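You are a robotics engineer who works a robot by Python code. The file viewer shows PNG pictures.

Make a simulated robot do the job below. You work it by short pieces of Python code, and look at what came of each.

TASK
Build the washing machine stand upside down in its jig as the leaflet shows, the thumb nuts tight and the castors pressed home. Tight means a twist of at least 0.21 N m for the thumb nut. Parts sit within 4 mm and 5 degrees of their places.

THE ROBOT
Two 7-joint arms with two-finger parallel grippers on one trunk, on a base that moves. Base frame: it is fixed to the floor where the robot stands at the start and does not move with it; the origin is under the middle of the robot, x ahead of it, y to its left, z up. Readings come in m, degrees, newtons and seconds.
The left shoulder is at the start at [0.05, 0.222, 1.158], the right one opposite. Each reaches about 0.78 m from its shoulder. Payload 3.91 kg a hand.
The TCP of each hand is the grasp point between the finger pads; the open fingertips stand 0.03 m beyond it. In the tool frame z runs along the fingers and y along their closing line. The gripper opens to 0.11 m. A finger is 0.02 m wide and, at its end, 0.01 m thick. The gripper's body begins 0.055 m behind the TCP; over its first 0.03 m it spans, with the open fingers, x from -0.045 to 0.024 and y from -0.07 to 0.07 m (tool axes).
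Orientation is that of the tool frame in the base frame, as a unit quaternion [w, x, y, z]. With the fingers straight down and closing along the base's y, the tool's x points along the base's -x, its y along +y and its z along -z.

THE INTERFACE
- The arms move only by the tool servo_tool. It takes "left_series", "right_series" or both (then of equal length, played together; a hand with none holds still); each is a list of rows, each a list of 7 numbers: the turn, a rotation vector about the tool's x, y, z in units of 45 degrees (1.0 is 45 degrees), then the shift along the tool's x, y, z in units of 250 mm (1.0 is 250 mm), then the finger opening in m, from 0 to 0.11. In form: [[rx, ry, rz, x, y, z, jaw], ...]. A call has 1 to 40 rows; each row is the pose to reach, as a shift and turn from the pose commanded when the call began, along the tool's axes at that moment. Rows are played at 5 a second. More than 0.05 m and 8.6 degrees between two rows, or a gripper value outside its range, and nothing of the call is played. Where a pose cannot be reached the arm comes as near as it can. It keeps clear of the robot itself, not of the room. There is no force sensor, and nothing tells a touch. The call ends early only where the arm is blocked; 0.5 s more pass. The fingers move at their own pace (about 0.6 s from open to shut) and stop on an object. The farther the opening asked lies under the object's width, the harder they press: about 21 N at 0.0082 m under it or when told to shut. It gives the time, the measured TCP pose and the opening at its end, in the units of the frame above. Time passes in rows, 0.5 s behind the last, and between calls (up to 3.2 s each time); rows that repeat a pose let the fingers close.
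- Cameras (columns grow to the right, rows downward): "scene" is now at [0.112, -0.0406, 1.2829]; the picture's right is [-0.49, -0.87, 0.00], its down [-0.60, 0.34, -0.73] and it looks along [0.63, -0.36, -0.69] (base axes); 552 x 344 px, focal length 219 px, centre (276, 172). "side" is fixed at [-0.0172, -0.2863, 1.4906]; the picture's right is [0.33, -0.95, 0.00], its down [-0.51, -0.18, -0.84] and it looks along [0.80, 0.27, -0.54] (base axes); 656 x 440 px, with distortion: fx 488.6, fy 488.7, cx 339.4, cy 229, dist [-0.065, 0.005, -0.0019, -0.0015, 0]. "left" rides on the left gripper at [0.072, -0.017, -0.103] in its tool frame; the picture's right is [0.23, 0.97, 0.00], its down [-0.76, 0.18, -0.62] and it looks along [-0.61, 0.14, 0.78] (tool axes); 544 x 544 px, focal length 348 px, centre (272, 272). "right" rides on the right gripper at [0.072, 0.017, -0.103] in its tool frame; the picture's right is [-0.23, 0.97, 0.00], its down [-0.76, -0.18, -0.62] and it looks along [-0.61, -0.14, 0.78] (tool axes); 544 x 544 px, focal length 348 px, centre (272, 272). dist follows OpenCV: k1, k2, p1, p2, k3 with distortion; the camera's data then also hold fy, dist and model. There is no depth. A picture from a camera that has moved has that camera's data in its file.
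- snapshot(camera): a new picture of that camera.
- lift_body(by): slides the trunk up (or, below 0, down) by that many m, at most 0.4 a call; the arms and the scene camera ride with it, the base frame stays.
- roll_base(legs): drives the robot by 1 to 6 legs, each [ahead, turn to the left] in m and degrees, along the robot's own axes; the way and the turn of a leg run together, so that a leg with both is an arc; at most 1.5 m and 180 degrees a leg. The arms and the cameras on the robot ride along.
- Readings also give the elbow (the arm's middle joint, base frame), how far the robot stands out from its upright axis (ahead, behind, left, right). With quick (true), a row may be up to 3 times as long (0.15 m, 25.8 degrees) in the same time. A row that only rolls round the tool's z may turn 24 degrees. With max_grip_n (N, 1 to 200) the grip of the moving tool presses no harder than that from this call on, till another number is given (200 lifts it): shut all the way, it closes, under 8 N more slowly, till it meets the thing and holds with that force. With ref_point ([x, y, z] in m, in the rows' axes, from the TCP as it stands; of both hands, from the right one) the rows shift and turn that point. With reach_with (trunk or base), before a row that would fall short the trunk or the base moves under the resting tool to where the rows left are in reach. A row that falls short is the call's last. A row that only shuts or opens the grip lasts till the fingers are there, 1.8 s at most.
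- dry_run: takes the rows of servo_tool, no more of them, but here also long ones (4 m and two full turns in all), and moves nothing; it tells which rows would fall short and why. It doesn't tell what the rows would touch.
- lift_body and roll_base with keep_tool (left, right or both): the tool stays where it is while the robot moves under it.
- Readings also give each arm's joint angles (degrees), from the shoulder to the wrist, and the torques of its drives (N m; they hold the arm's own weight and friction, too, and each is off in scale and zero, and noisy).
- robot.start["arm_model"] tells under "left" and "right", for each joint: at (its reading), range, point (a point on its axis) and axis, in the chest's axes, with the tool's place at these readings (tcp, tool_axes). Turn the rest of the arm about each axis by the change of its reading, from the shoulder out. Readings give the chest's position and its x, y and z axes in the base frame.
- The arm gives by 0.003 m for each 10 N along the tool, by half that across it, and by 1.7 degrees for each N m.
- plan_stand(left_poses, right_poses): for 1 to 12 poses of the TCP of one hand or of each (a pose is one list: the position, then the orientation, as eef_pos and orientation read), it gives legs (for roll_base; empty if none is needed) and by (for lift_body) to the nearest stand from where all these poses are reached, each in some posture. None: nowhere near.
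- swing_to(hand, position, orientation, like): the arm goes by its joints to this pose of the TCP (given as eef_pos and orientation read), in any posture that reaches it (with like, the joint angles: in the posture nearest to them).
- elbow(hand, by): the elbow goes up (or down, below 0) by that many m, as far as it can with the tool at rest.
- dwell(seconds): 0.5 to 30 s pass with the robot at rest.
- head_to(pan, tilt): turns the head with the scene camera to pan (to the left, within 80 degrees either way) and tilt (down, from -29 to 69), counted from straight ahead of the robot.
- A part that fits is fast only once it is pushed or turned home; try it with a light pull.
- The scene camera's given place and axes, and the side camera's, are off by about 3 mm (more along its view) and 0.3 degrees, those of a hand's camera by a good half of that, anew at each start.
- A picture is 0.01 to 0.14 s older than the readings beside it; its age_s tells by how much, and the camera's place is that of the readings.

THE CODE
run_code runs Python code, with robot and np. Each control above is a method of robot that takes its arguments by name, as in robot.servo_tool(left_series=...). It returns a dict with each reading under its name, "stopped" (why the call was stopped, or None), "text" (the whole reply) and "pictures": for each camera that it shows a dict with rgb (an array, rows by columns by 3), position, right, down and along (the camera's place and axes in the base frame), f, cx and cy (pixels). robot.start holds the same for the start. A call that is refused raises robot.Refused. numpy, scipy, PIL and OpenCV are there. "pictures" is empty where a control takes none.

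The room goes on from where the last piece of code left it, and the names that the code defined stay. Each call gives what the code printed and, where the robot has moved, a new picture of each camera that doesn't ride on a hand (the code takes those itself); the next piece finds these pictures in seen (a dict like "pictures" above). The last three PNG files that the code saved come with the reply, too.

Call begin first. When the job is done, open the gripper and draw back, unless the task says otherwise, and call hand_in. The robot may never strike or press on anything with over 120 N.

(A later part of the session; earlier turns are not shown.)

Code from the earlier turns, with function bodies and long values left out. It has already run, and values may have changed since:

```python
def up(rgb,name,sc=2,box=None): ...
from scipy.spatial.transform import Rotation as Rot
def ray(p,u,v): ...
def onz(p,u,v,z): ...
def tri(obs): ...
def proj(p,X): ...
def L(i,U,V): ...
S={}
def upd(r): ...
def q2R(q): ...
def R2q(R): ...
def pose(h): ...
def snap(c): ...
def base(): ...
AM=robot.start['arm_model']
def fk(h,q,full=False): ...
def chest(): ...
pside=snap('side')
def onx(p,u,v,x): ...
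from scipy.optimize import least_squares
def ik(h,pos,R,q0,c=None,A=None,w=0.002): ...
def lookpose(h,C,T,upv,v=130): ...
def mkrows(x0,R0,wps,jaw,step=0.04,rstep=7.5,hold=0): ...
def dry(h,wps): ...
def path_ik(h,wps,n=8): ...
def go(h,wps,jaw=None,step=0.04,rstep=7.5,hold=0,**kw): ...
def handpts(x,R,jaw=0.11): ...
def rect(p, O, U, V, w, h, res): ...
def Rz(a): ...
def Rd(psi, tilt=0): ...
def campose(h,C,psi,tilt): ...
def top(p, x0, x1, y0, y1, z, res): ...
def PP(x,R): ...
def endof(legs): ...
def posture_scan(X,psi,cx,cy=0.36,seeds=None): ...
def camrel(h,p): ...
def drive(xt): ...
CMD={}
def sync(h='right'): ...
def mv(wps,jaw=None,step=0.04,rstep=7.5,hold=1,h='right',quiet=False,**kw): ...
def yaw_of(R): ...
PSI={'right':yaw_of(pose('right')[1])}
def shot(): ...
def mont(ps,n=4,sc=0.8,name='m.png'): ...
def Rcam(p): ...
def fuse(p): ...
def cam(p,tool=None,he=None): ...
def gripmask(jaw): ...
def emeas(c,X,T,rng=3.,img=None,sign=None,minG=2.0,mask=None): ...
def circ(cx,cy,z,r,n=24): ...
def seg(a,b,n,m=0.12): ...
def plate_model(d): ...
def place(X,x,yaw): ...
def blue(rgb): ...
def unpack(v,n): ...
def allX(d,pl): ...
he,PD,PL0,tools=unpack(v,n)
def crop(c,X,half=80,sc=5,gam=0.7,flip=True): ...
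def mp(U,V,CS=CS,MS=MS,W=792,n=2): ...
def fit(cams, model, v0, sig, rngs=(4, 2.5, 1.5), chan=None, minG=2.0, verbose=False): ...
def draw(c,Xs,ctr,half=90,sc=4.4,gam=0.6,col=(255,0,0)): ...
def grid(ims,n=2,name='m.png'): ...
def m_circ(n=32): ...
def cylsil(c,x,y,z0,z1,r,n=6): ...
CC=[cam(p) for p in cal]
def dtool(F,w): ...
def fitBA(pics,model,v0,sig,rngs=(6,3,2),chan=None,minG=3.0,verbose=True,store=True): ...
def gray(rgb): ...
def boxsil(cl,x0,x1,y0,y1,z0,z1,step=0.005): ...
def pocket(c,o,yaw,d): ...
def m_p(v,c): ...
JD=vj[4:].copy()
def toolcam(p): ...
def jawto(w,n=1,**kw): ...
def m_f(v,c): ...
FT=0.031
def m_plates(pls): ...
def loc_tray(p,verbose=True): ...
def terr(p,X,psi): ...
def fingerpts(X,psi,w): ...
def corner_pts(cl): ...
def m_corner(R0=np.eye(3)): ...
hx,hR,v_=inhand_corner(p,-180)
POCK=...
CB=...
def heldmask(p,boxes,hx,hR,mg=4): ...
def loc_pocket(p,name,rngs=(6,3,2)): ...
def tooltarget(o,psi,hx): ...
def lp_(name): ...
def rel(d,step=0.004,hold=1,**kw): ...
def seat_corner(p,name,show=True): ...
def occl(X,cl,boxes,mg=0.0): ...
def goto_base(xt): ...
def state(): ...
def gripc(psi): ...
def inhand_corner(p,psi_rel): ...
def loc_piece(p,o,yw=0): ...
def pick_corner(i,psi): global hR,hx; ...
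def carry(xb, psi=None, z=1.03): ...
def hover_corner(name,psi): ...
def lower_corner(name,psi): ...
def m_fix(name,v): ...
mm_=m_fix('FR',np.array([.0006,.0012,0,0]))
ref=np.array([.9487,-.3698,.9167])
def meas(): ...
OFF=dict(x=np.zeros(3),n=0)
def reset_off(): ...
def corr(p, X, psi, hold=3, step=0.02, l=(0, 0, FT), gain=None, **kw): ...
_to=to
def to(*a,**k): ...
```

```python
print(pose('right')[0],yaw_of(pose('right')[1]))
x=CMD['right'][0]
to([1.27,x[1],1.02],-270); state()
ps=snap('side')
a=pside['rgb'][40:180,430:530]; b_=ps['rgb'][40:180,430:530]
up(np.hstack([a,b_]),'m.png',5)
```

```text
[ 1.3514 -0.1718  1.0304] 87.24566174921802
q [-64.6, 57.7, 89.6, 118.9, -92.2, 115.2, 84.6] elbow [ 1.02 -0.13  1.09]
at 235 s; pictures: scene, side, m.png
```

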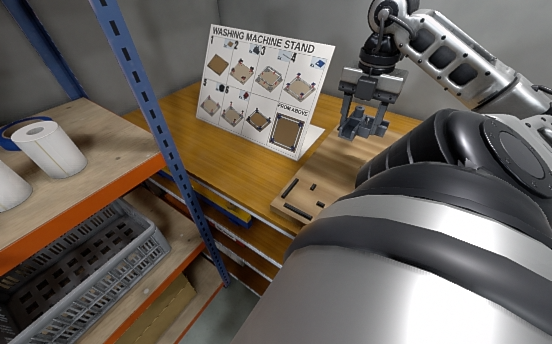

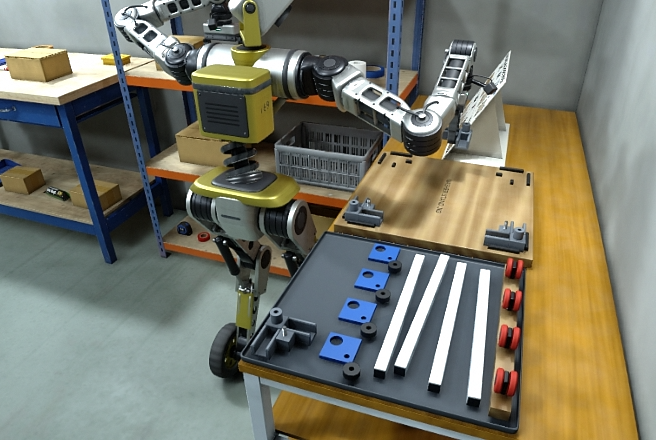

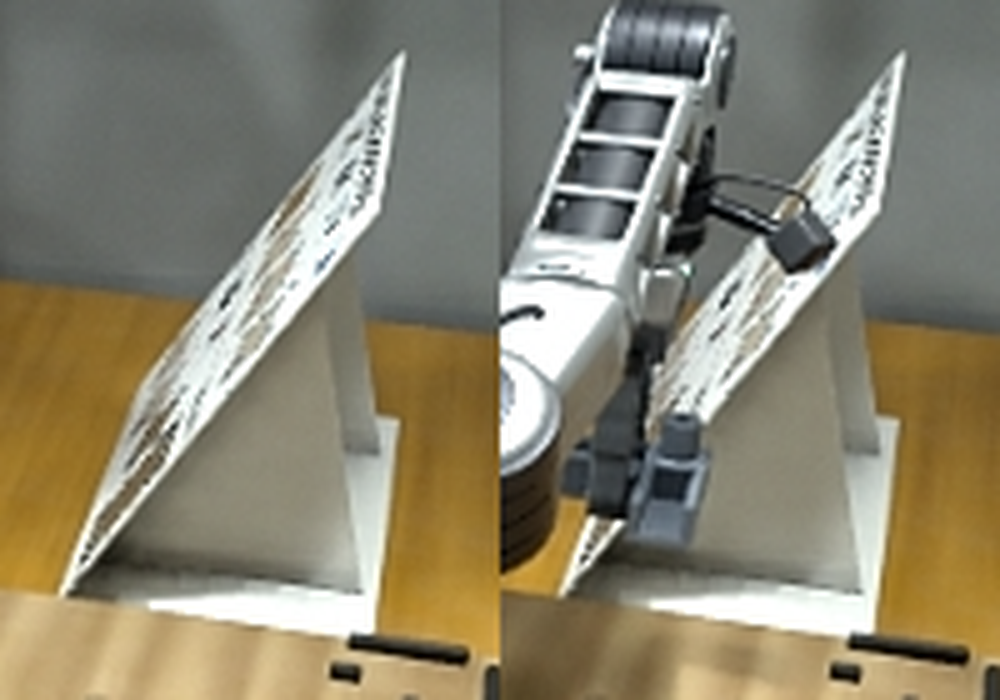

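```python
def ik_sw(X,psi,c,sw,q0):
    # solve with the elbow's swivel angle fixed (0 = straight up, + = toward the rear)
    lo=np.array(AM['right']['range'])[:,0]; hi=np.array(AM['right']['range'])[:,1]
    pl=np.array(X)-c; Rl=Rd(psi); sh=np.array([.05,-.2222,0]); w=pl+[0,0,.19]; u=(w-sh)/np.linalg.norm(w-sh)
    e1=np.array([0,0,1.])-u*u[2]; e1/=np.linalg.norm(e1); e2=np.cross(u,e1)
    ed=e1*np.cos(np.radians(sw))+e2*np.sin(np.radians(sw)); nn=np.cross(u,ed)
    def f(q):
        x,R,pts,_=fk('right',q,True); d=pts[3]-sh; d=d-u*(d@u)
        return np.r_[(x-pl)*10,Rot.from_matrix(R[:, :]@Rl.T).as_rotvec()[:2]*2,(d/np.linalg.norm(d)-ed)*.5,1e-4*(q-q0)/57]
    s=least_squares(f,np.array(q0,float),x_scale=57.); return s.x,s.cost,c+fk('right',s.x,True)[2][3]
for dz in (0,0.07):
  for X,cx in (([1.316,-0.339,0.92],1.10),([1.316,-0.339,1.02],1.10),([1.316,-0.339,0.92],1.02)):
    c=np.array([cx,0.365,1.158+dz]); q=np.array([-44,72,69,66,-112,106,48.]); print(dz,X,cx)
    for sw in (110,90,70,50,30,10,-10):
        q,co,el=ik_sw(X,-270,c,sw,q); print('  ',sw,q[:6].round(0),round(co,5),el.round(2))
```

```text
0 [1.316, -0.339, 0.92] 1.1
   110 [ -39.   70.   55.   66. -110.   96.] 0.0 [ 1.11 -0.14  1.08]
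   90 [-72.  76.  69.  66. -93.  86.] 0.0 [ 1.1  -0.15  1.13]
   70 [-118.   77.   97.   66.  -76.   74.] 0.0 [ 1.11 -0.15  1.18]
   50 [-158.   73.  120.   66.  -58.   64.] 0.0 [ 1.13 -0.15  1.23]
   30 [-185.   67.  128.   66.  -37.   56.] 0.0 [ 1.17 -0.14  1.26]
   10 [-204.   60.  128.   66.  -13.   51.] 0.0 [ 1.22 -0.12  1.27]
   -10 [-220.   54.  125.   66.   13.   51.] 0.0 [ 1.26 -0.11  1.27]
0 [1.316, -0.339, 1.02] 1.1
   110 [ -64.   77.   85.   66. -104.  106.] 0.0 [ 1.11 -0.15  1.14]
   90 [-110.   75.  113.   66.  -87.   95.] 0.0 [ 1.1  -0.15  1.18]
   70 [-142.   70.  126.   66.  -70.   84.] 0.0 [ 1.11 -0.14  1.23]
   50 [-163.   63.  129.   66.  -52.   74.] 0.0 [ 1.13 -0.13  1.28]
   30 [-180.   57.  127.   66.  -33.   67.] 0.0 [ 1.16 -0.11  1.31]
   10 [-195.   51.  122.   66.  -11.   63.] 0.0 [ 1.21 -0.1   1.33]
   -10 [-209.   45.  116.   66.   11.   63.] 0.0 [ 1.25 -0.08  1.33]
0 [1.316, -0.339, 0.92] 1.02
   110 [   9.   77.    6.   52. -110.   94.] 0.0 [ 1.1  -0.15  1.1 ]
   90 [ 15.  85. -17.  52. -92.  85.] 0.0 [ 1.1  -0.15  1.13]
   70 [-36.  95.  16.  52. -74.  77.] 0.0 [ 1.1  -0.15  1.17]
   50 [-32. 104.  -7.  52. -55.  69.] 0.0 [ 1.12 -0.15  1.2 ]
   30 [-38. 112. -19.  52. -34.  62.] 0.0 [ 1.15 -0.14  1.23]
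   10 [-46. 120. -29.  52. -12.  59.] 0.0 [ 1.18 -0.12  1.24]
   -10 [-55. 127. -40.  52.  12.  59.] 0.0 [ 1.22 -0.1   1.24]
0.07 [1.316, -0.339, 0.92] 1.1
   110 [ -27.   66.   40.   62. -114.   89.] 0.0 [ 1.11 -0.13  1.12]
   90 [-46.  74.  41.  62. -97.  79.] 0.0 [ 1.11 -0.15  1.17]
   70 [-81.  81.  57.  62. -80.  69.] 0.0 [ 1.12 -0.15  1.21]
   50 [-151.   82.  109.   62.  -61.   59.] 0.0 [ 1.14 -0.15  1.25]
   30 [-196.   76.  137.   62.  -39.   51.] 0.0 [ 1.18 -0.15  1.28]
   10 [-218.   68.  140.   62.  -14.   46.] 0.0 [ 1.22 -0.14  1.3 ]
   -10 [-234.   61.  137.   62.   14.   46.] 0.0 [ 1.27 -0.12  1.3 ]
0.07 [1.316, -0.339, 1.02] 1.1
   110 [ -45.   72.   62.   67. -108.   99.] 0.0 [ 1.11 -0.15  1.17]
   90 [-83.  76.  82.  67. -91.  88.] 0.0 [ 1.1  -0.15  1.22]
   70 [-127.   75.  108.   67.  -74.   77.] 0.0 [ 1.11 -0.15  1.27]
   50 [-160.   70.  123.   67.  -56.   67.] 0.0 [ 1.13 -0.14  1.31]
   30 [-183.   64.  127.   67.  -36.   59.] 0.0 [ 1.17 -0.13  1.34]
   10 [-201.   57.  126.   67.  -12.   54.] 0.0 [ 1.21 -0.12  1.36]
   -10 [-216.   51.  121.   67.   12.   54.] 0.0 [ 1.26 -0.1   1.36]
0.07 [1.316, -0.339, 0.92] 1.02
   110 [  12.   71.    1.   47. -113.   87.] 0.0 [ 1.11 -0.14  1.14]
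   90 [ 18.  78. -23.  47. -95.  79.] 0.0 [ 1.11 -0.15  1.17]
   70 [ 56.  83. -79.  47. -76.  71.] 0.0 [ 1.12 -0.15  1.2 ]
   50 [ 106.   80. -147.   47.  -57.   63.] 0.0 [ 1.13 -0.15  1.23]
   30 [ 116.   73. -176.   47.  -35.   58.] 0.0 [ 1.16 -0.14  1.25]
   10 [ 115.   65. -193.   47.  -12.   54.] 0.0 [ 1.19 -0.13  1.26]
   -10 [ 109.   58. -206.   47.   12.   54.] 0.0 [ 1.22 -0.11  1.26]
at 235 s; pictures: none, as the robot has not moved
```

```python
LANE=0.372
def drive(xt):
    for it in range(4):
        b=base(); dx=xt-b[0]
        if abs(dx)<0.025: break
        d=float(np.clip(dx,-0.36,0.36)) if abs(dx)>0.45 else float(dx)
        dy=LANE-b[1]; want=float(np.clip(np.degrees(np.arctan(dy/(np.sign(d)*max(abs(d),0.2)))),-5,5))
        legs=[]
        if abs(d*np.tan(np.radians(b[2]))-dy)>0.004 and abs(want-b[2])>0.7: legs.append([0,float(want-b[2])])
        legs.append([d,0]); r=upd(robot.roll_base(legs=legs))
        if r.get('stopped'): break
    print('base',base())
upd(robot.lift_body(by=0.05)); sync(); print(S['chest position'],S['trunk travel left (down, up)'])
goto_base(1.04)
to([1.25,-0.25,1.02],-270); state()
to([1.27,-0.34,1.02],-270); state()
p,v_=hover_corner('FL',-270)
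grid([draw(cam(p),pocket(cam(p),POCK['FL'][0]+[*v_,0],POCK['FL'][1],JD)[0],POCK['FL'][0]+[-.02,.02,0],170,2.5)],1)
```

```text
[1.1055, 0.3542, 1.1977] [-0.441, 0.042]
base [ 1.0384  0.36   -4.4   ]
  err [-3.   1.1  2.6] [-0.08 -0.08 -0.24]
q [-55.3, 70.5, 70.6, 95.6, -99.9, 104.5, 72.6] elbow [ 0.99 -0.14  1.14]
q [-48.6, 83.2, 58.1, 66.3, -97.9, 96.7, 56.2] elbow [ 1.04 -0.16  1.18]
q [-51.8, 94.0, 51.1, 57.7, -87.4, 90.7, 56.8] elbow [ 1.09 -0.16  1.21]
n 21 med px 0.078 max dpose 0.4
pocket offset [-0.5375 -1.0486] (array([-1.24,  0.07,  0.53]), array([ 0.03, -0.03, -0.2 ]))
at 242 s; pictures: scene, side, m.png
```

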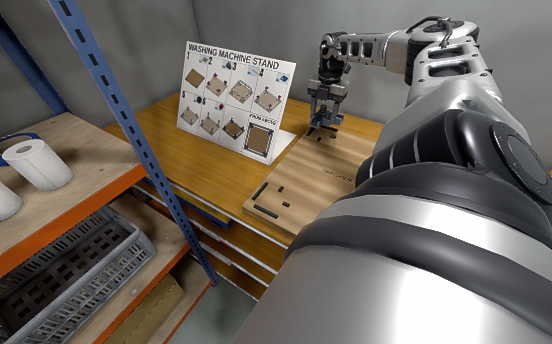

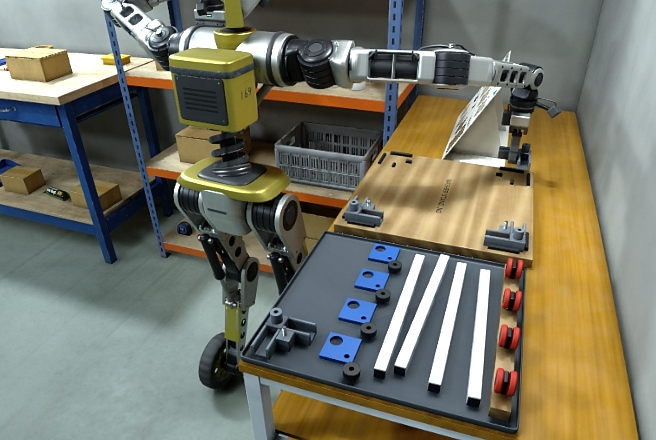

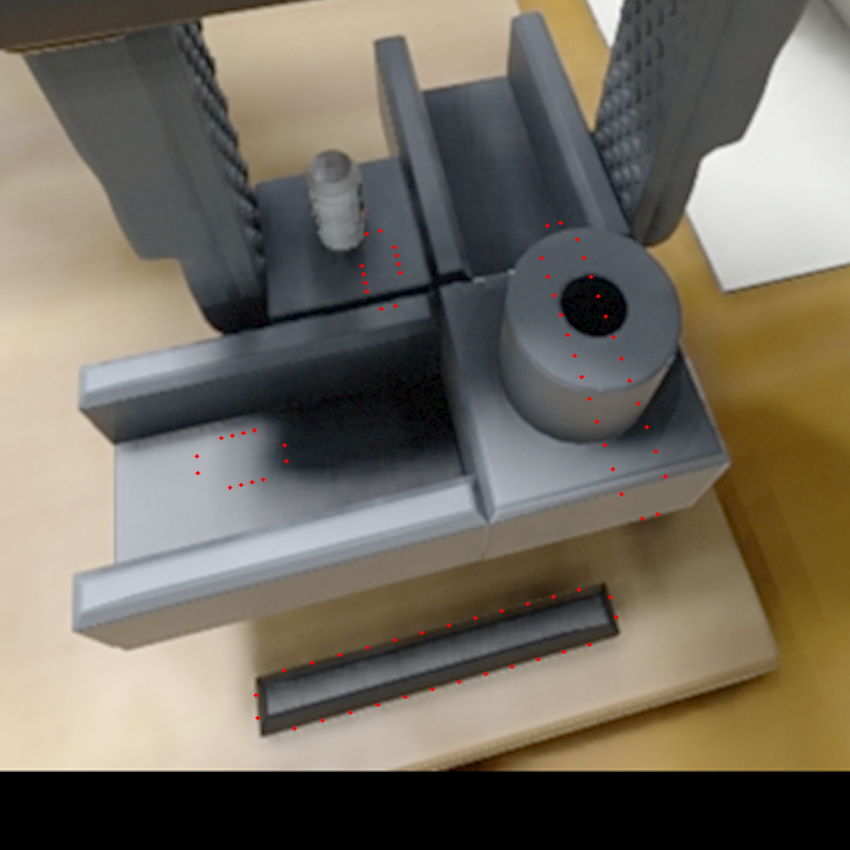

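```python
lower_corner('FL',-270)
import shutil; shutil.copy('m.png','n.png')
to([1.24,-0.33,1.02],-270)
def carry(xb,psi=None,z=1.02):
    # travel place: 0.2 m ahead of the base centre, so that the hand stays short of the leaflet
    b=base(); x=CMD['right'][0]
    if x[2]<z-0.005: rel([0,0,z-x[2]],step=.03,hold=0)
    ahead=min(0.30,1.26-max(xb,b[0]))
    to([b[0]+ahead,-0.20,z],psi,hold=0)
    goto_base(xb)
carry(0.23,-180)
p=pick_corner(3,-90)
```

```text
n 21 med px 0.078 max dpose 1.9
n 17 med px 0.053 max dpose 2.1
0.025 (array([-0.14,  0.11,  0.66]), array([ 0.1 , -0.07, -0.21]))
n 16 med px 0.053 max dpose 2.5
0.012 (array([ 0.01, -0.17, -0.56]), array([ 0.  , -0.14, -0.25]))
n 18 med px 0.045 max dpose 3.1
down (array([0.52, 0.64, 1.08]), array([-0.26, -0.03, -0.19]))
n 117 med px 0.253 max dpose 1.6
seat [0.0008 0.0011 0.     0.7408]
q [-42.2, 99.7, 18.0, 56.4, -69.9, 73.9, 54.4] elbow [ 1.1  -0.16  1.24]
base [0.2285 0.368  0.1   ]
q [-51.8, 94.5, 32.3, 121.7, -97.9, 72.1, -53.7] elbow [ 0.32 -0.15  1.21]
n 67 med px 0.235 max dpose 0.5
(array([ 1.13, -2.41, -0.25]), array([ 0.07,  0.37, -0.08]))
n 66 med px 0.279 max dpose 1.0
(array([ 0.62,  2.26, -0.17]), array([ 0.12,  0.36, -0.14]))
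width 0.0583
n 63 med px 0.252
in hand [0.0304 0.0124 0.0435 0.1501]
at 266 s; pictures: scene, side, m.png, n.png
```

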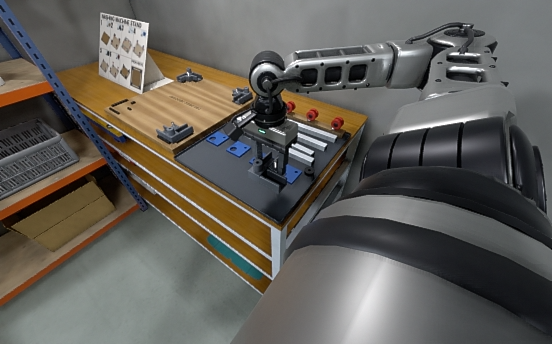

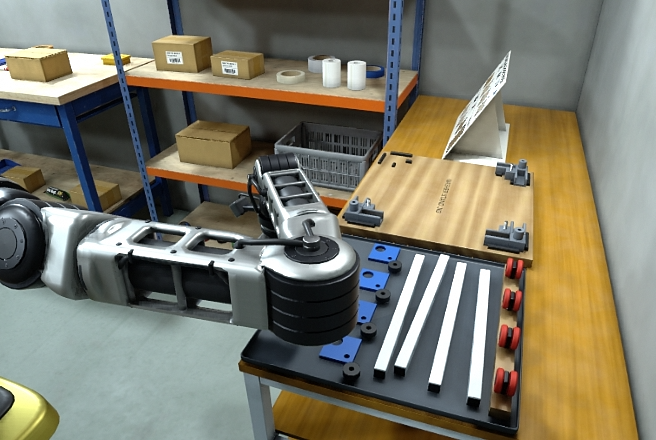

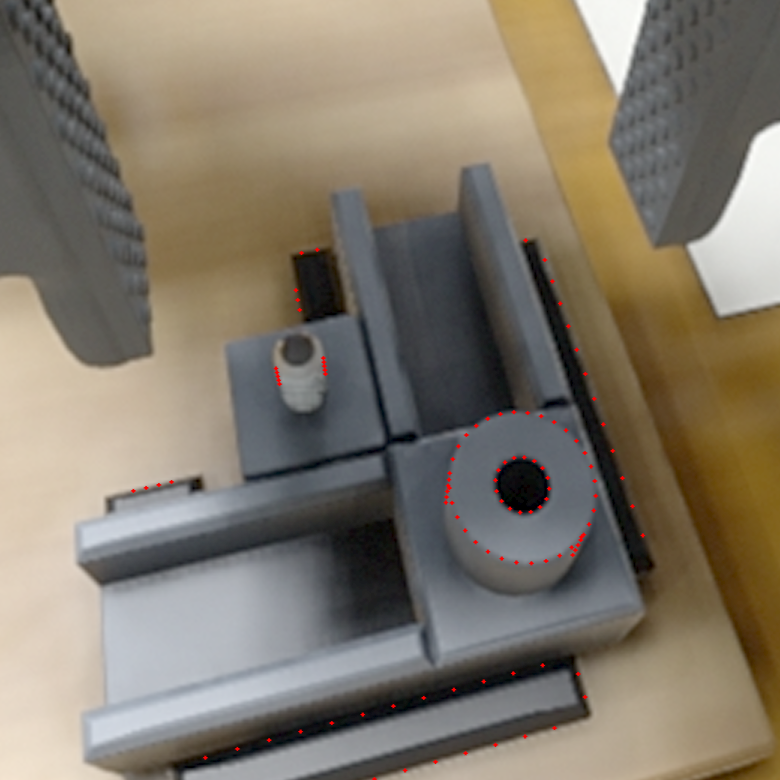

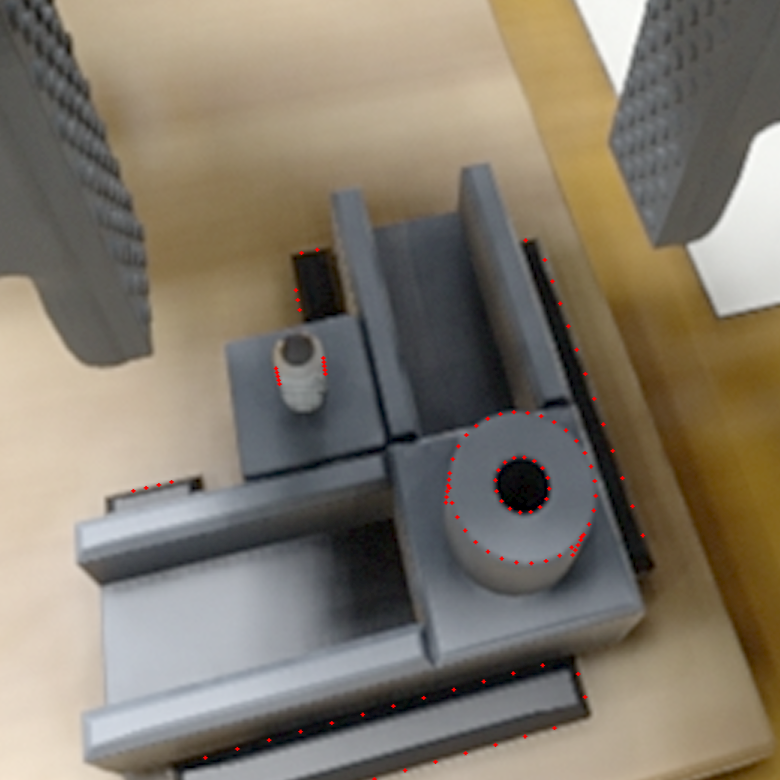

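```python
carry(0.96,-90)
to([1.25,-0.03,1.02],-90)
p,v_=hover_corner('NL',-90)
assert np.abs(v_).max()<0.003
lower_corner('NL',-90)
```

```text
base [0.9614 0.3726 0.2   ]
q [-35.3, 97.9, 34.9, 114.4, -84.3, 86.9, -61.1] elbow [ 1.06 -0.14  1.23]
n 26 med px 0.033 max dpose 0.1
pocket offset [ 0.7411 -0.464 ] (array([-0.91, -0.4 ,  0.63]), array([ 0.03,  0.12, -0.12]))
n 26 med px 0.04 max dpose 1.3
n 23 med px 0.048 max dpose 1.1
0.025 (array([-0.24,  0.51, -0.92]), array([ 0.07,  0.16, -0.12]))
n 21 med px 0.06 max dpose 1.1
0.012 (array([ 0.65,  0.88, -0.92]), array([ 0.11,  0.16, -0.16]))
n 25 med px 0.057 max dpose 1.4
down (array([0.49, 0.58, 1.71]), array([ 0.1 ,  0.28, -0.09]))
n 109 med px 0.135 max dpose 1.5
seat [ 0.0004 -0.     -0.     -0.0544]
q [-36.8, 101.1, 25.0, 113.8, -86.5, 75.3, -60.8] elbow [ 1.07 -0.14  1.24]
at 284 s; pictures: scene, side, m.png
```

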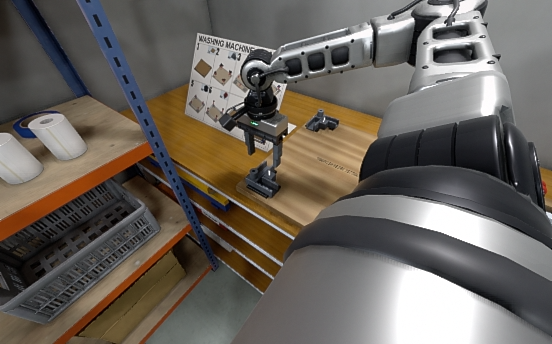

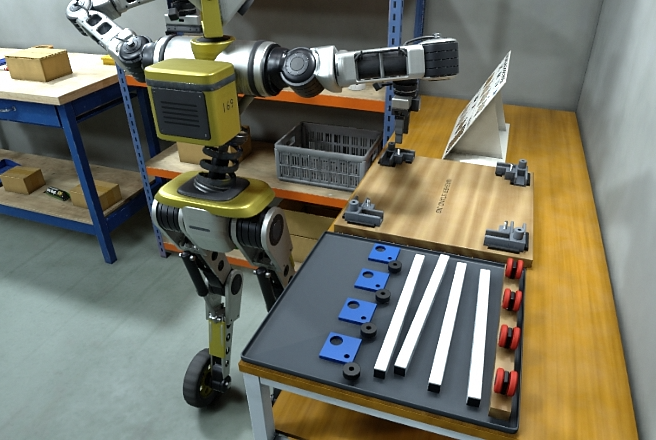

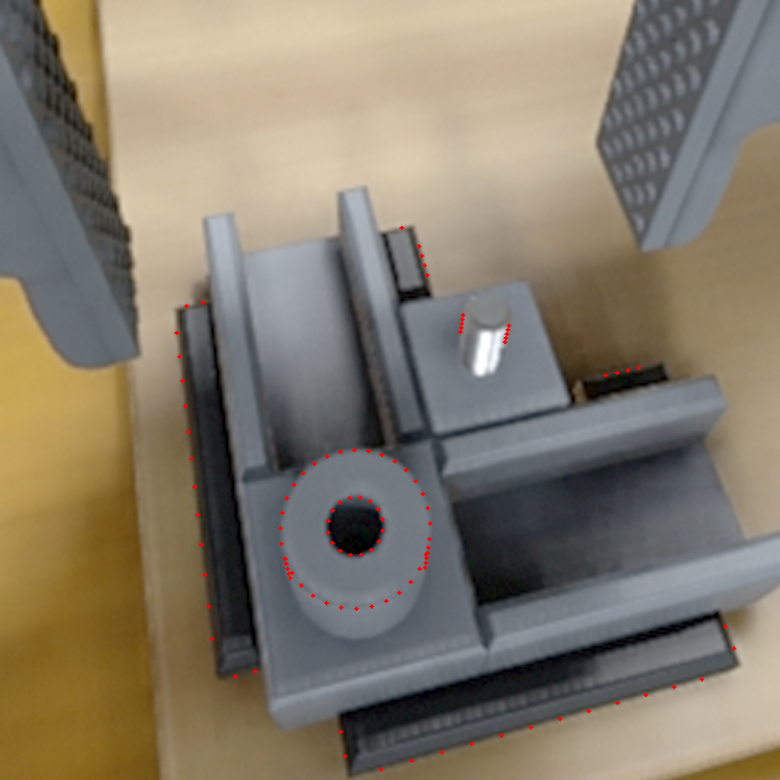

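```python
SEAT={'NR':np.array([-.0005,-.0006,0,.1]),'FR':np.array([.0006,.0012,0,0]),'FL':np.array([.0008,.0011,0,.3]),'NL':np.array([.0004,0,0,0])}
to([1.25,-0.03,1.02],-90)
carry(0.40,-90)
tp=[]
for X,psi in (([0.70,-0.17,1.08],-90),([0.58,-0.20,1.02],-90),([0.82,-0.20,1.02],-90),([0.82,-0.24,1.02],-180),([0.60,-0.24,1.02],-180),([0.60,-0.26,1.02],-270),([0.80,-0.26,1.02],-270)):
    to(X,psi,jaw=0.11,hold=3); tp.append(shot()); state()
mont(tp,3,1)
```

```text
base [ 0.4078  0.3727 -1.5   ]
q [-31.9, 80.8, 53.2, 98.6, -95.2, 111.7, -90.5] elbow [ 0.44 -0.15  1.16]
q [-50.1, 56.6, 73.9, 109.0, -105.0, 113.5, -106.0] elbow [ 0.34 -0.11  1.1 ]
q [-52.2, 110.8, 37.2, 68.1, -71.9, 79.5, -100.4] elbow [ 0.54 -0.13  1.26]
q [-55.9, 114.8, 32.8, 55.5, -63.8, 77.4, -21.0] elbow [ 0.56 -0.12  1.26]
q [-41.5, 61.4, 68.2, 97.0, -109.8, 113.9, -22.9] elbow [ 0.37 -0.12  1.1 ]
q [-46.6, 64.4, 70.5, 91.7, -107.7, 110.6, 64.6] elbow [ 0.37 -0.12  1.12]
q [-56.7, 111.0, 37.8, 53.6, -68.2, 80.7, 65.9] elbow [ 0.55 -0.13  1.25]
at 308 s; pictures: scene, side, m.png
```

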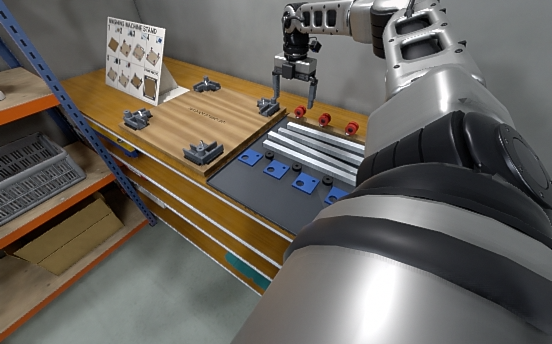

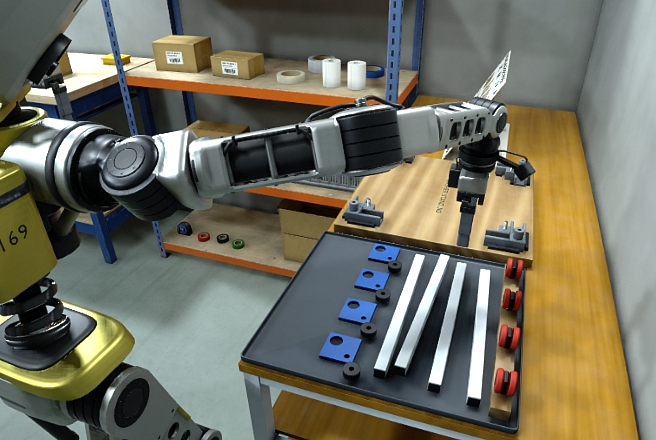

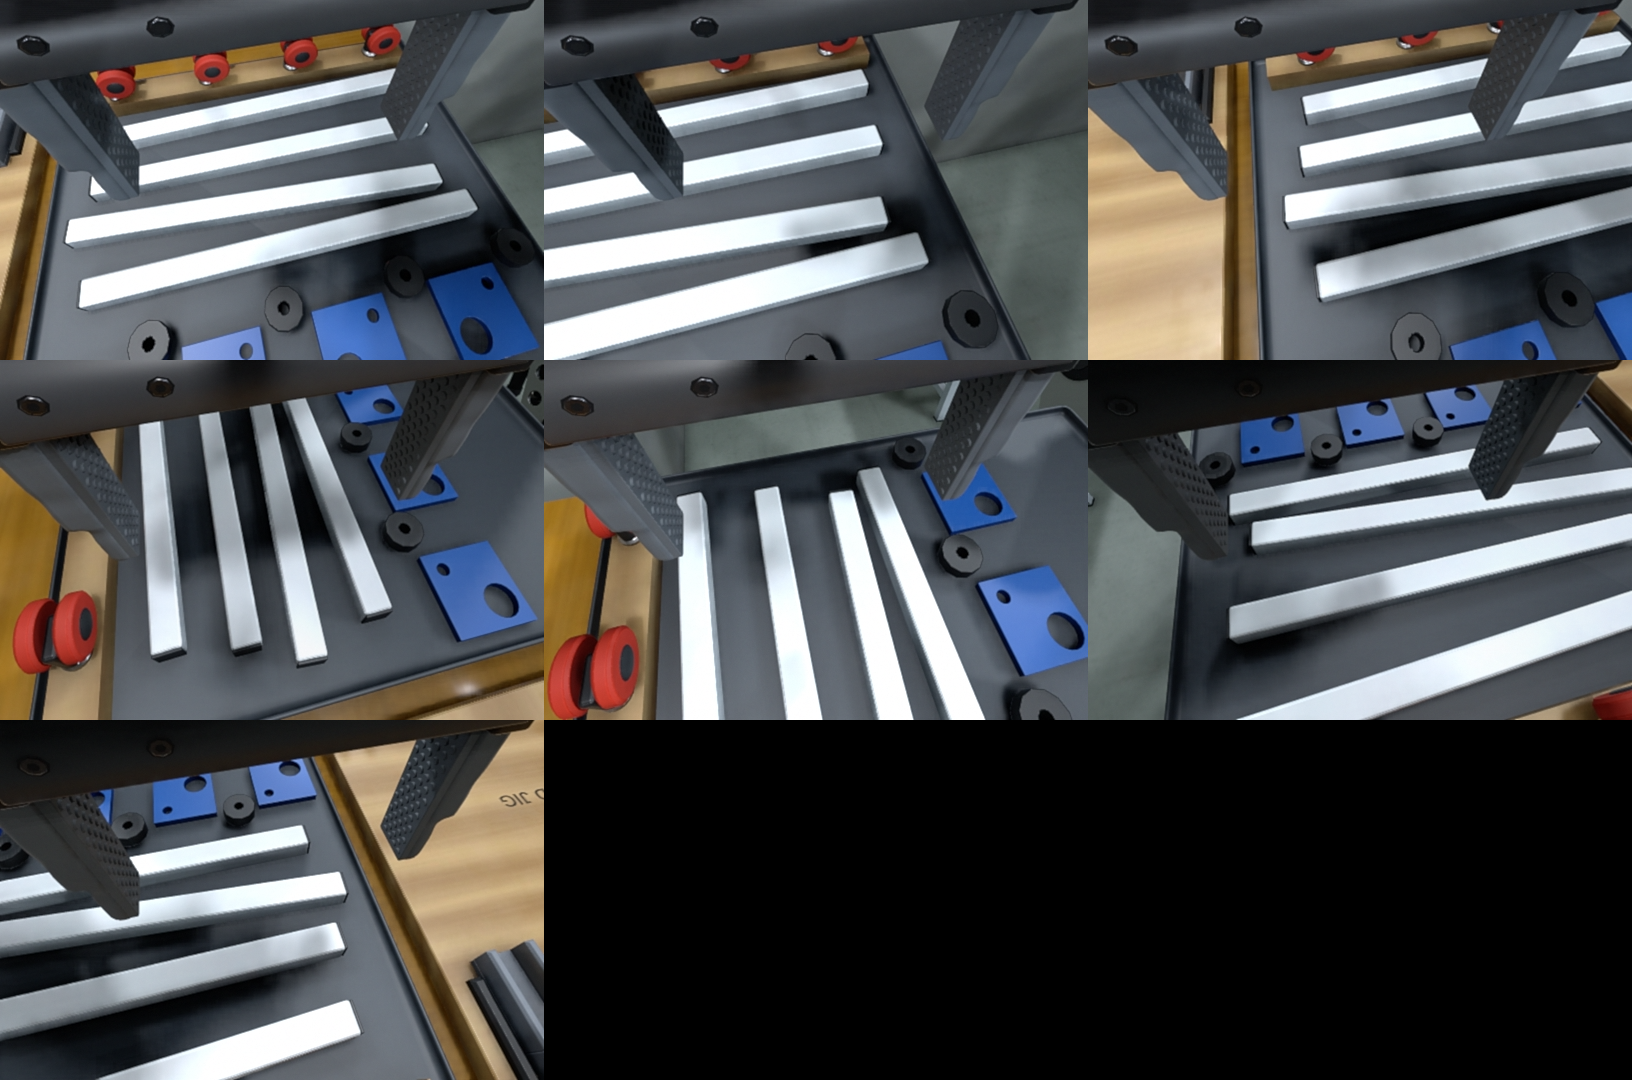

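```python
def tube_edges(c,o,R,L,w,nl=30):
    # o: centre of the top face; edges of the top face that are silhouettes
    cl=R.T@(c['position']-o); cs=[(L/2,w/2),(-L/2,w/2),(-L/2,-w/2),(L/2,-w/2)];Xs=[];Ts=[];V=[]
    for i in range(4):
        X,T=seg([*cs[i],0],[*cs[(i+1)%4],0],nl if i%2==0 else 6,0.02 if i%2==0 else 0.2); N=np.stack([T[:,1],-T[:,0],T[:,2]],1)
        Xs.append(X);Ts.append(T);V.append(((N*(X-cl)).sum(1)>0) if i%2==0 else np.ones(len(X),bool))
    return np.vstack(Xs)@R.T+o,np.vstack(Ts)@R.T,np.concatenate(V)
def m_tubes(v,c):
    r=[tube_edges(c,np.array([v[3+3*k],v[4+3*k],v[2]]),Rz(v[5+3*k]),v[0],v[1]) for k in range(4)]
    X=np.vstack([a[0] for a in r]); return X,np.vstack([a[1] for a in r]),np.concatenate([a[2] for a in r]),np.ones(len(X))
c=cam(tp[0])
def fl(U,V): return 543-U,359-V
ends=[(onz(c,*fl(*a),.874),onz(c,*fl(*b),.874)) for a,b in [((81,293),(471,196)),((68,231),(437,170))]]
c2=cam(tp[2]);c1=cam(tp[1])
ends+=[(onz(c2,*fl(1302-1088,155),.874),onz(c1,*fl(880-544,132),.874)),(onz(c2,*fl(1304-1088,104),.874),onz(c1,*fl(867-544,77),.874))]
v0=[0.338,0.02,0.874]
for a,b in ends: v0+=[*(a+b)[:2]/2,np.degrees(np.arctan2(*(a-b)[1::-1]))]; print(a,b,np.linalg.norm(a-b))
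vt=fitBA(tp,m_tubes,v0,[.005,.001,.002]+[.004,.004,1]*4,(6,3,2),gray,8); print(vt[:3],vt[3:].reshape(-1,3))
grid([draw(cam(q),(lambda r:r[0][r[2]])(m_tubes(vt,cam(q))),X0,130,2.9) for q,X0 in ((tp[2],[.82,-.24,.874]),(tp[1],[.55,-.24,.874]),(tp[3],[.82,-.24,.874]),(tp[5],[.55,-.24,.874]))],2)
```

```text
[ 0.8512 -0.1708  0.874 ] [ 0.5158 -0.1726  0.874 ] 0.3353978917832539
[ 0.8669 -0.2213  0.874 ] [ 0.5329 -0.2024  0.874 ] 0.33459481021661386
[ 0.8514 -0.2611  0.874 ] [ 0.5119 -0.2615  0.874 ] 0.3394359361663171
[ 0.8435 -0.3103  0.874 ] [ 0.5038 -0.3209  0.874 ] 0.33995047686748636
n 733 med px 0.054 max dpose 3.6
[0.3402 0.0201 0.8702] [[ 0.6835 -0.1717 -0.0522]
 [ 0.7    -0.2125 -3.7231]
 [ 0.6835 -0.2621 -0.0505]
 [ 0.6749 -0.3187  2.2119]]
at 308 s; pictures: m.png
```

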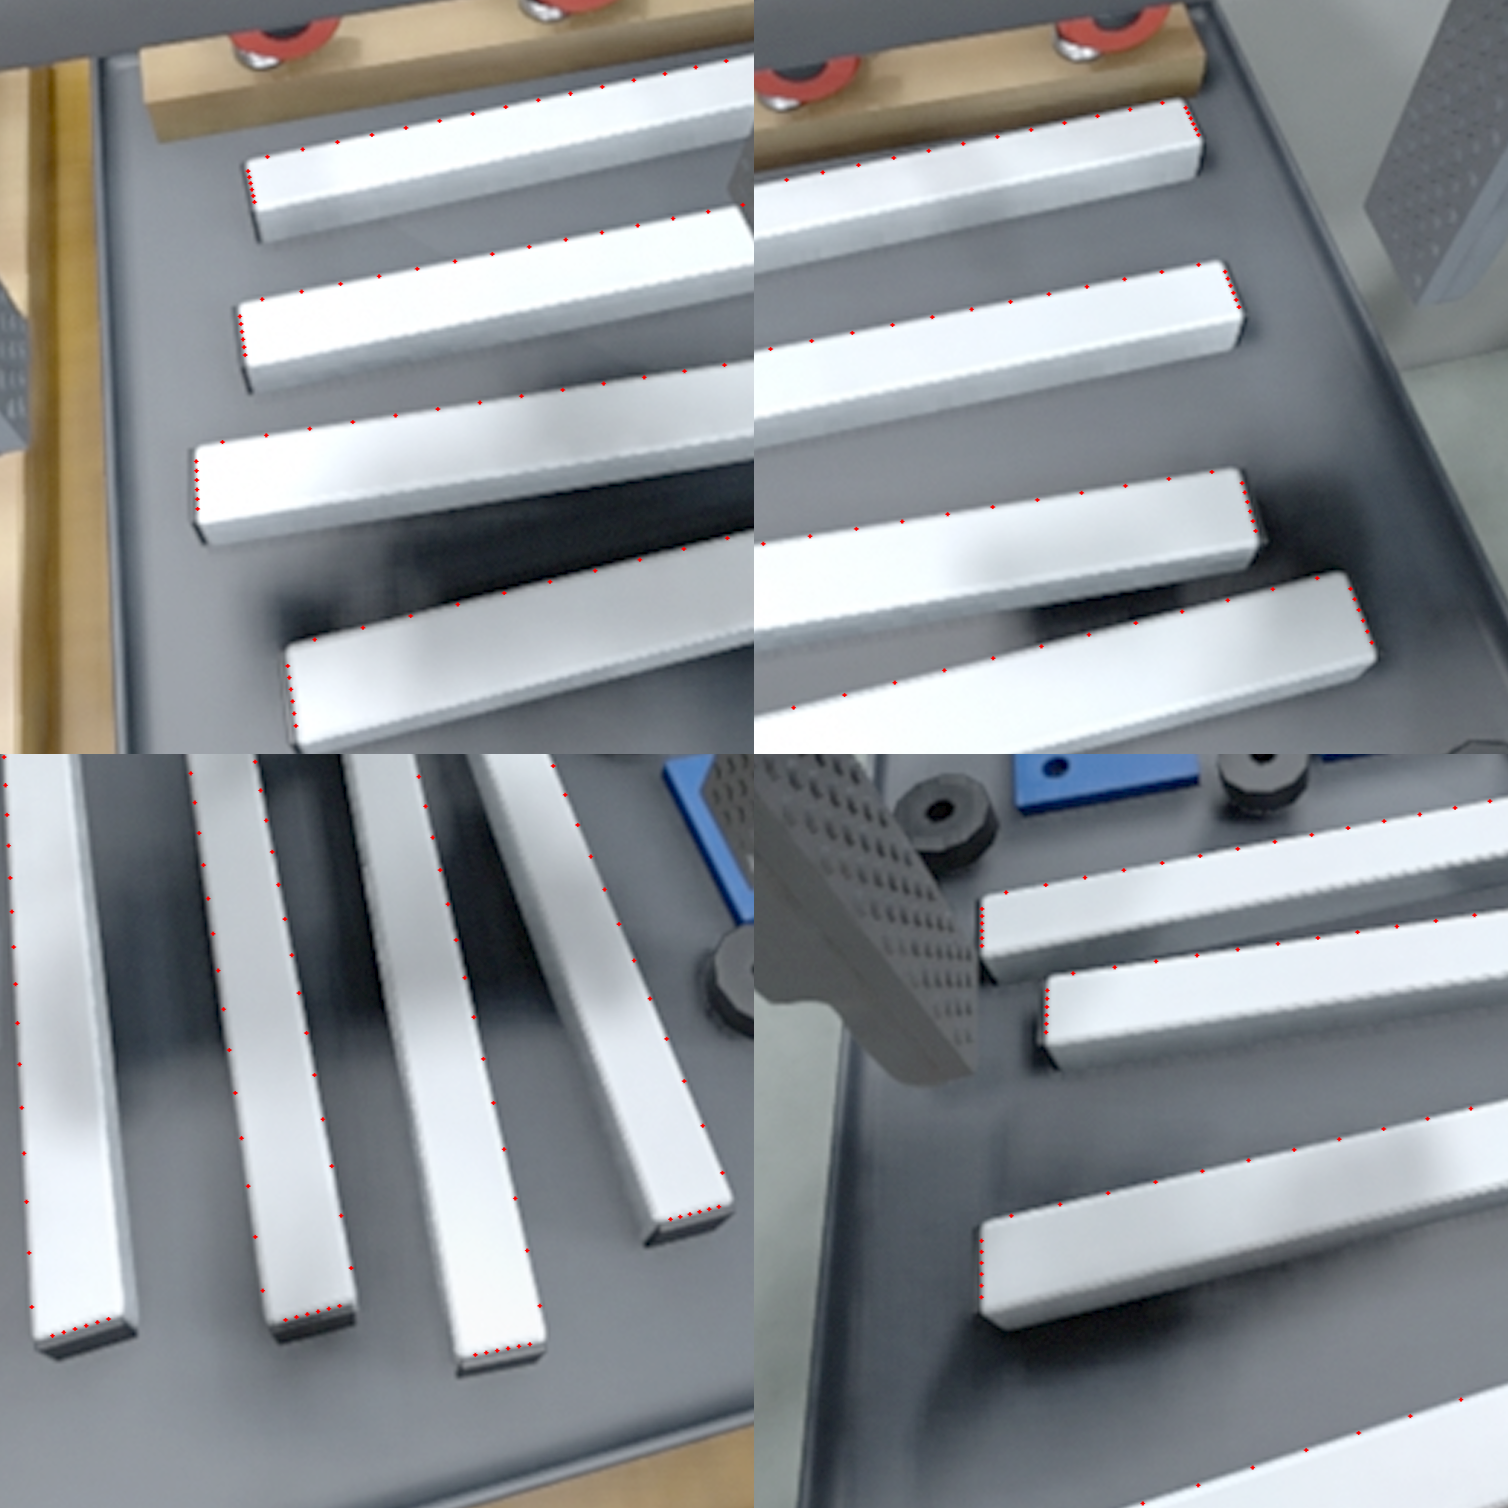

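```python
def m_pb(v,c):
    X,T,N=allX(PD,PL0); vd=X-c['position']; vd/=np.linalg.norm(vd,axis=1)[:,None]
    X=X.copy(); X[:,2]=v[0]
    outer=np.tile(np.r_[np.ones(40,bool),np.zeros(36,bool)],4)
    return X,T,((N*vd).sum(1)<-0.35)&outer,np.ones(len(X))
print('plate bottom',fit(CC,m_pb,[.853],[.003],(3,2),blue,3,True))
TUBES=[(np.array([a[0],a[1],0.872]),a[2]) for a in vt[3:].reshape(-1,3)]
LT=0.3402;WT=0.0201
def m_tube1(o,yw):
    def f(v,c):
        X,T,vis=tube_edges(c,np.array([o[0],o[1],.8705]),Rz(yw),LT,WT,60); return X,T,vis,np.ones(len(X))
    return f
def m_tubes_left(ks):
    def f(v,c):
        r=[m_tube1(*TUBES[k])(v,c) for k in ks]
        return tuple(np.concatenate([a[i] for a in r]) for i in range(4))
    return f
GZ=0.852+0.004+FT
def settle(hold=3):
    # small up-and-down so that the arm leaves its dead band and the body comes to rest
    x,R=CMD['right']; mv([(x+[0,0,.004],R),(x,R)],step=.004,hold=hold)
def hover_tube(k,left,off=0.0):
    o,yw=TUBES[k]; X=np.array([o[0],o[1],GZ])+Rz(yw)@[off,0,0]; psi=-180+yw
    to(X+[0,0,.10],psi,jaw=0.029); to(X+[0,0,.04],psi); settle(); state()
    p=shot(); fitBA([p],m_tubes_left(left),[],[],(5,3,2),gray,8); e=terr(p,X+[0,0,.04],psi); print(e)
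    corr(p,X+[0,0,.022],psi,step=.01)
    p=shot(); fitBA([p],m_tubes_left(left),[],[],(5,3,2),gray,8); e=terr(p,X+[0,0,.022],psi); print(e)
    assert np.abs(e[0]).max()<2.5
    return p,X,psi
to([0.70,-0.25,1.02],-180)
p,X,psi=hover_tube(3,[0,1,2,3])
grid([draw(cam(p),fingerpts(X+[0,0,.015],psi,.029),X-[0,0,.02],150,3)],1)
```

```text
n 158 med px 0.216
plate bottom [0.8532]
q [-30.4, 86.2, 17.5, 60.9, -86.7, 76.8, -34.5] elbow [ 0.45 -0.15  1.18]
n 82 med px 0.07 max dpose 0.7
(array([ 1.86,  0.46, -1.33]), array([-0.3, -0.1, -0.1]))
n 68 med px 0.088 max dpose 1.3
(array([-0.18, -1.03,  0.32]), array([-0.25, -0.1 , -0.18]))
at 315 s; pictures: scene, side, m.png
```

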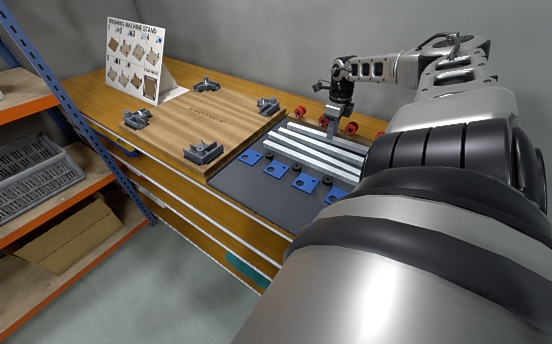

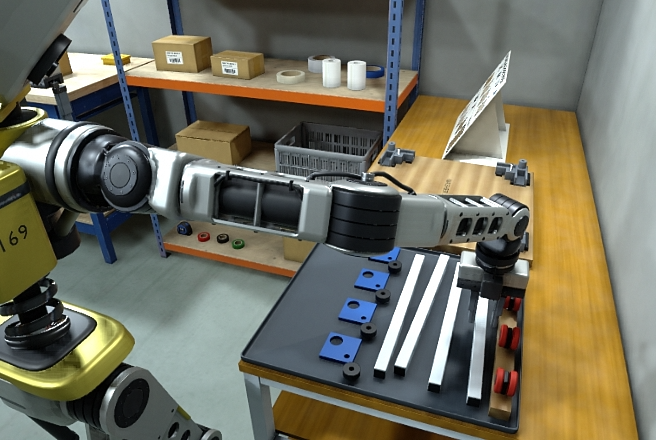

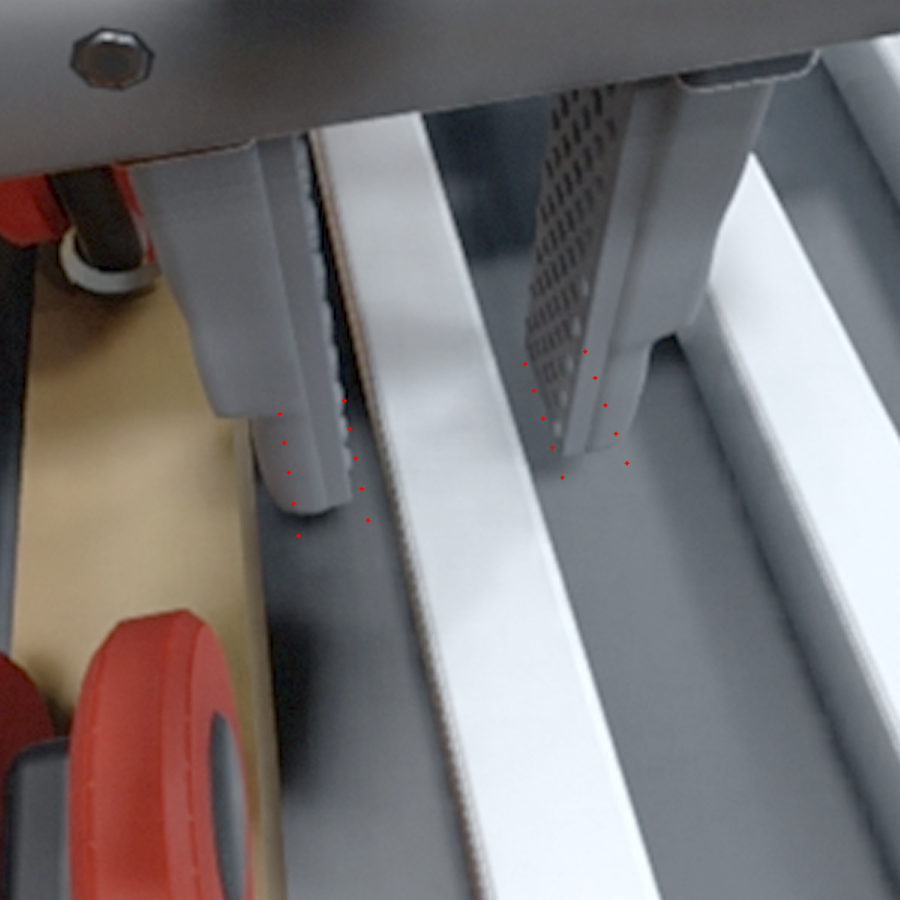

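```python
pt4=p
views=[cam(tp[0]),cam(tp[3]),cam(tp[4]),cam(tp[2]),cam(tp[1]),cam(p)]
ctrs=[[.72,-.38,.9],[.82,-.37,.89],[.63,-.37,.89],[.82,-.37,.88],[.6,-.37,.88],[.69,-.37,.89]]
halves=[125,100,100,100,100,190]
cr=[crop(c,X0,h_,265/h_,0.8) for c,X0,h_ in zip(views,ctrs,halves)]
grid([a[0] for a in cr],3)
```

```text
at 315 s; pictures: m.png
```

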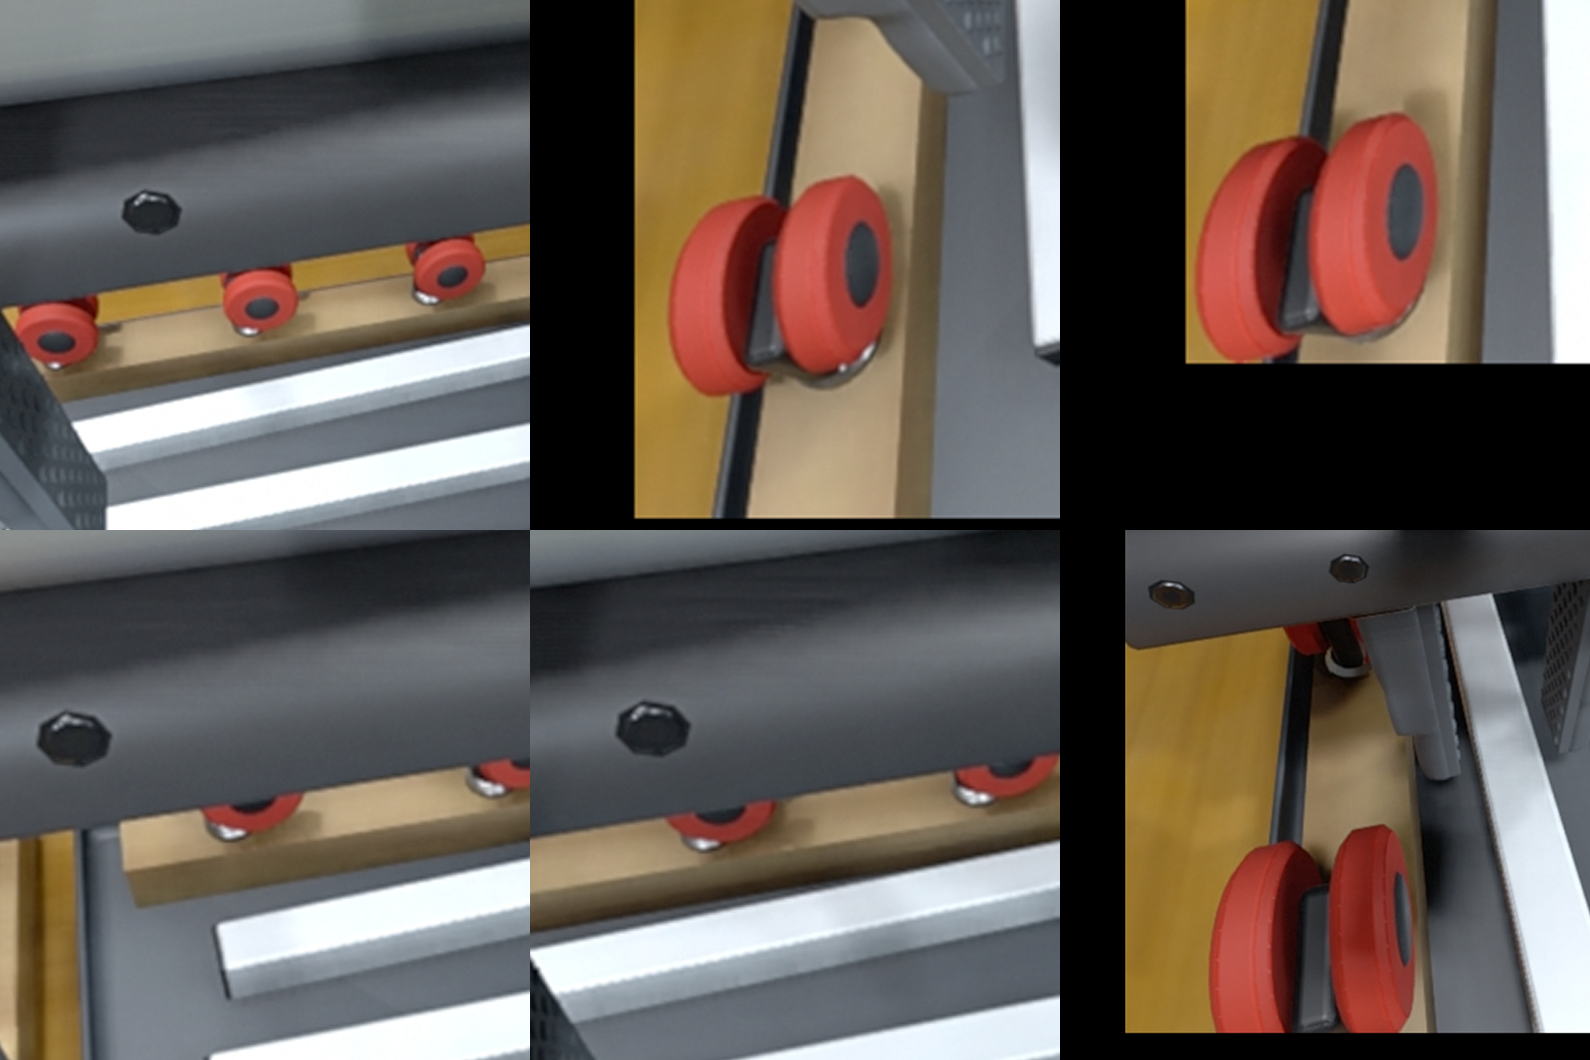

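```python
def mp2(U,V): return mp(U,V,views,[a[1] for a in cr],530,3)
print('hub0',tri([mp2(57,342),mp2(862,264)]))
print('hub1',tri([mp2(261,308),mp2(1404,918)]))
print('hub2',tri([mp2(453,275),mp2(1405,213)]))
for z in (.87,.873,.876):
    print(z,onz(*mp2(125,868),z),onz(*mp2(898,480),z),onz(*mp2(1422,850),z),onz(*mp2(1455,330),z))
print(onz(*mp2(137,906),.853),onz(*mp2(932,480),.853))
print('wheel',onz(*mp2(848,177),.9),onz(*mp2(825,374),.9))
```

```text
hub0 (array([ 0.8257, -0.3516,  0.8984]), [0.0001, 0.0001])
hub1 (array([ 0.7253, -0.3499,  0.9006]), [0.0004, 0.0004])
hub2 (array([ 0.6257, -0.35  ,  0.9011]), [0.0007, 0.0007])
0.87 [ 0.8741 -0.3547  0.87  ] [ 0.8643 -0.3517  0.87  ] [ 0.7025 -0.3484  0.87  ] [ 0.645  -0.3503  0.87  ]
0.873 [ 0.8737 -0.352   0.873 ] [ 0.8647 -0.3506  0.873 ] [ 0.7034 -0.3481  0.873 ] [ 0.6454 -0.3492  0.873 ]
0.876 [ 0.8733 -0.3492  0.876 ] [ 0.865  -0.3495  0.876 ] [ 0.7044 -0.3478  0.876 ] [ 0.6457 -0.3481  0.876 ]
[ 0.8735 -0.3504  0.853 ] [ 0.8642 -0.3504  0.853 ]
wheel [ 0.8063 -0.3557  0.9   ] [ 0.8462 -0.3563  0.9   ]
at 315 s; pictures: none, as the robot has not moved
```

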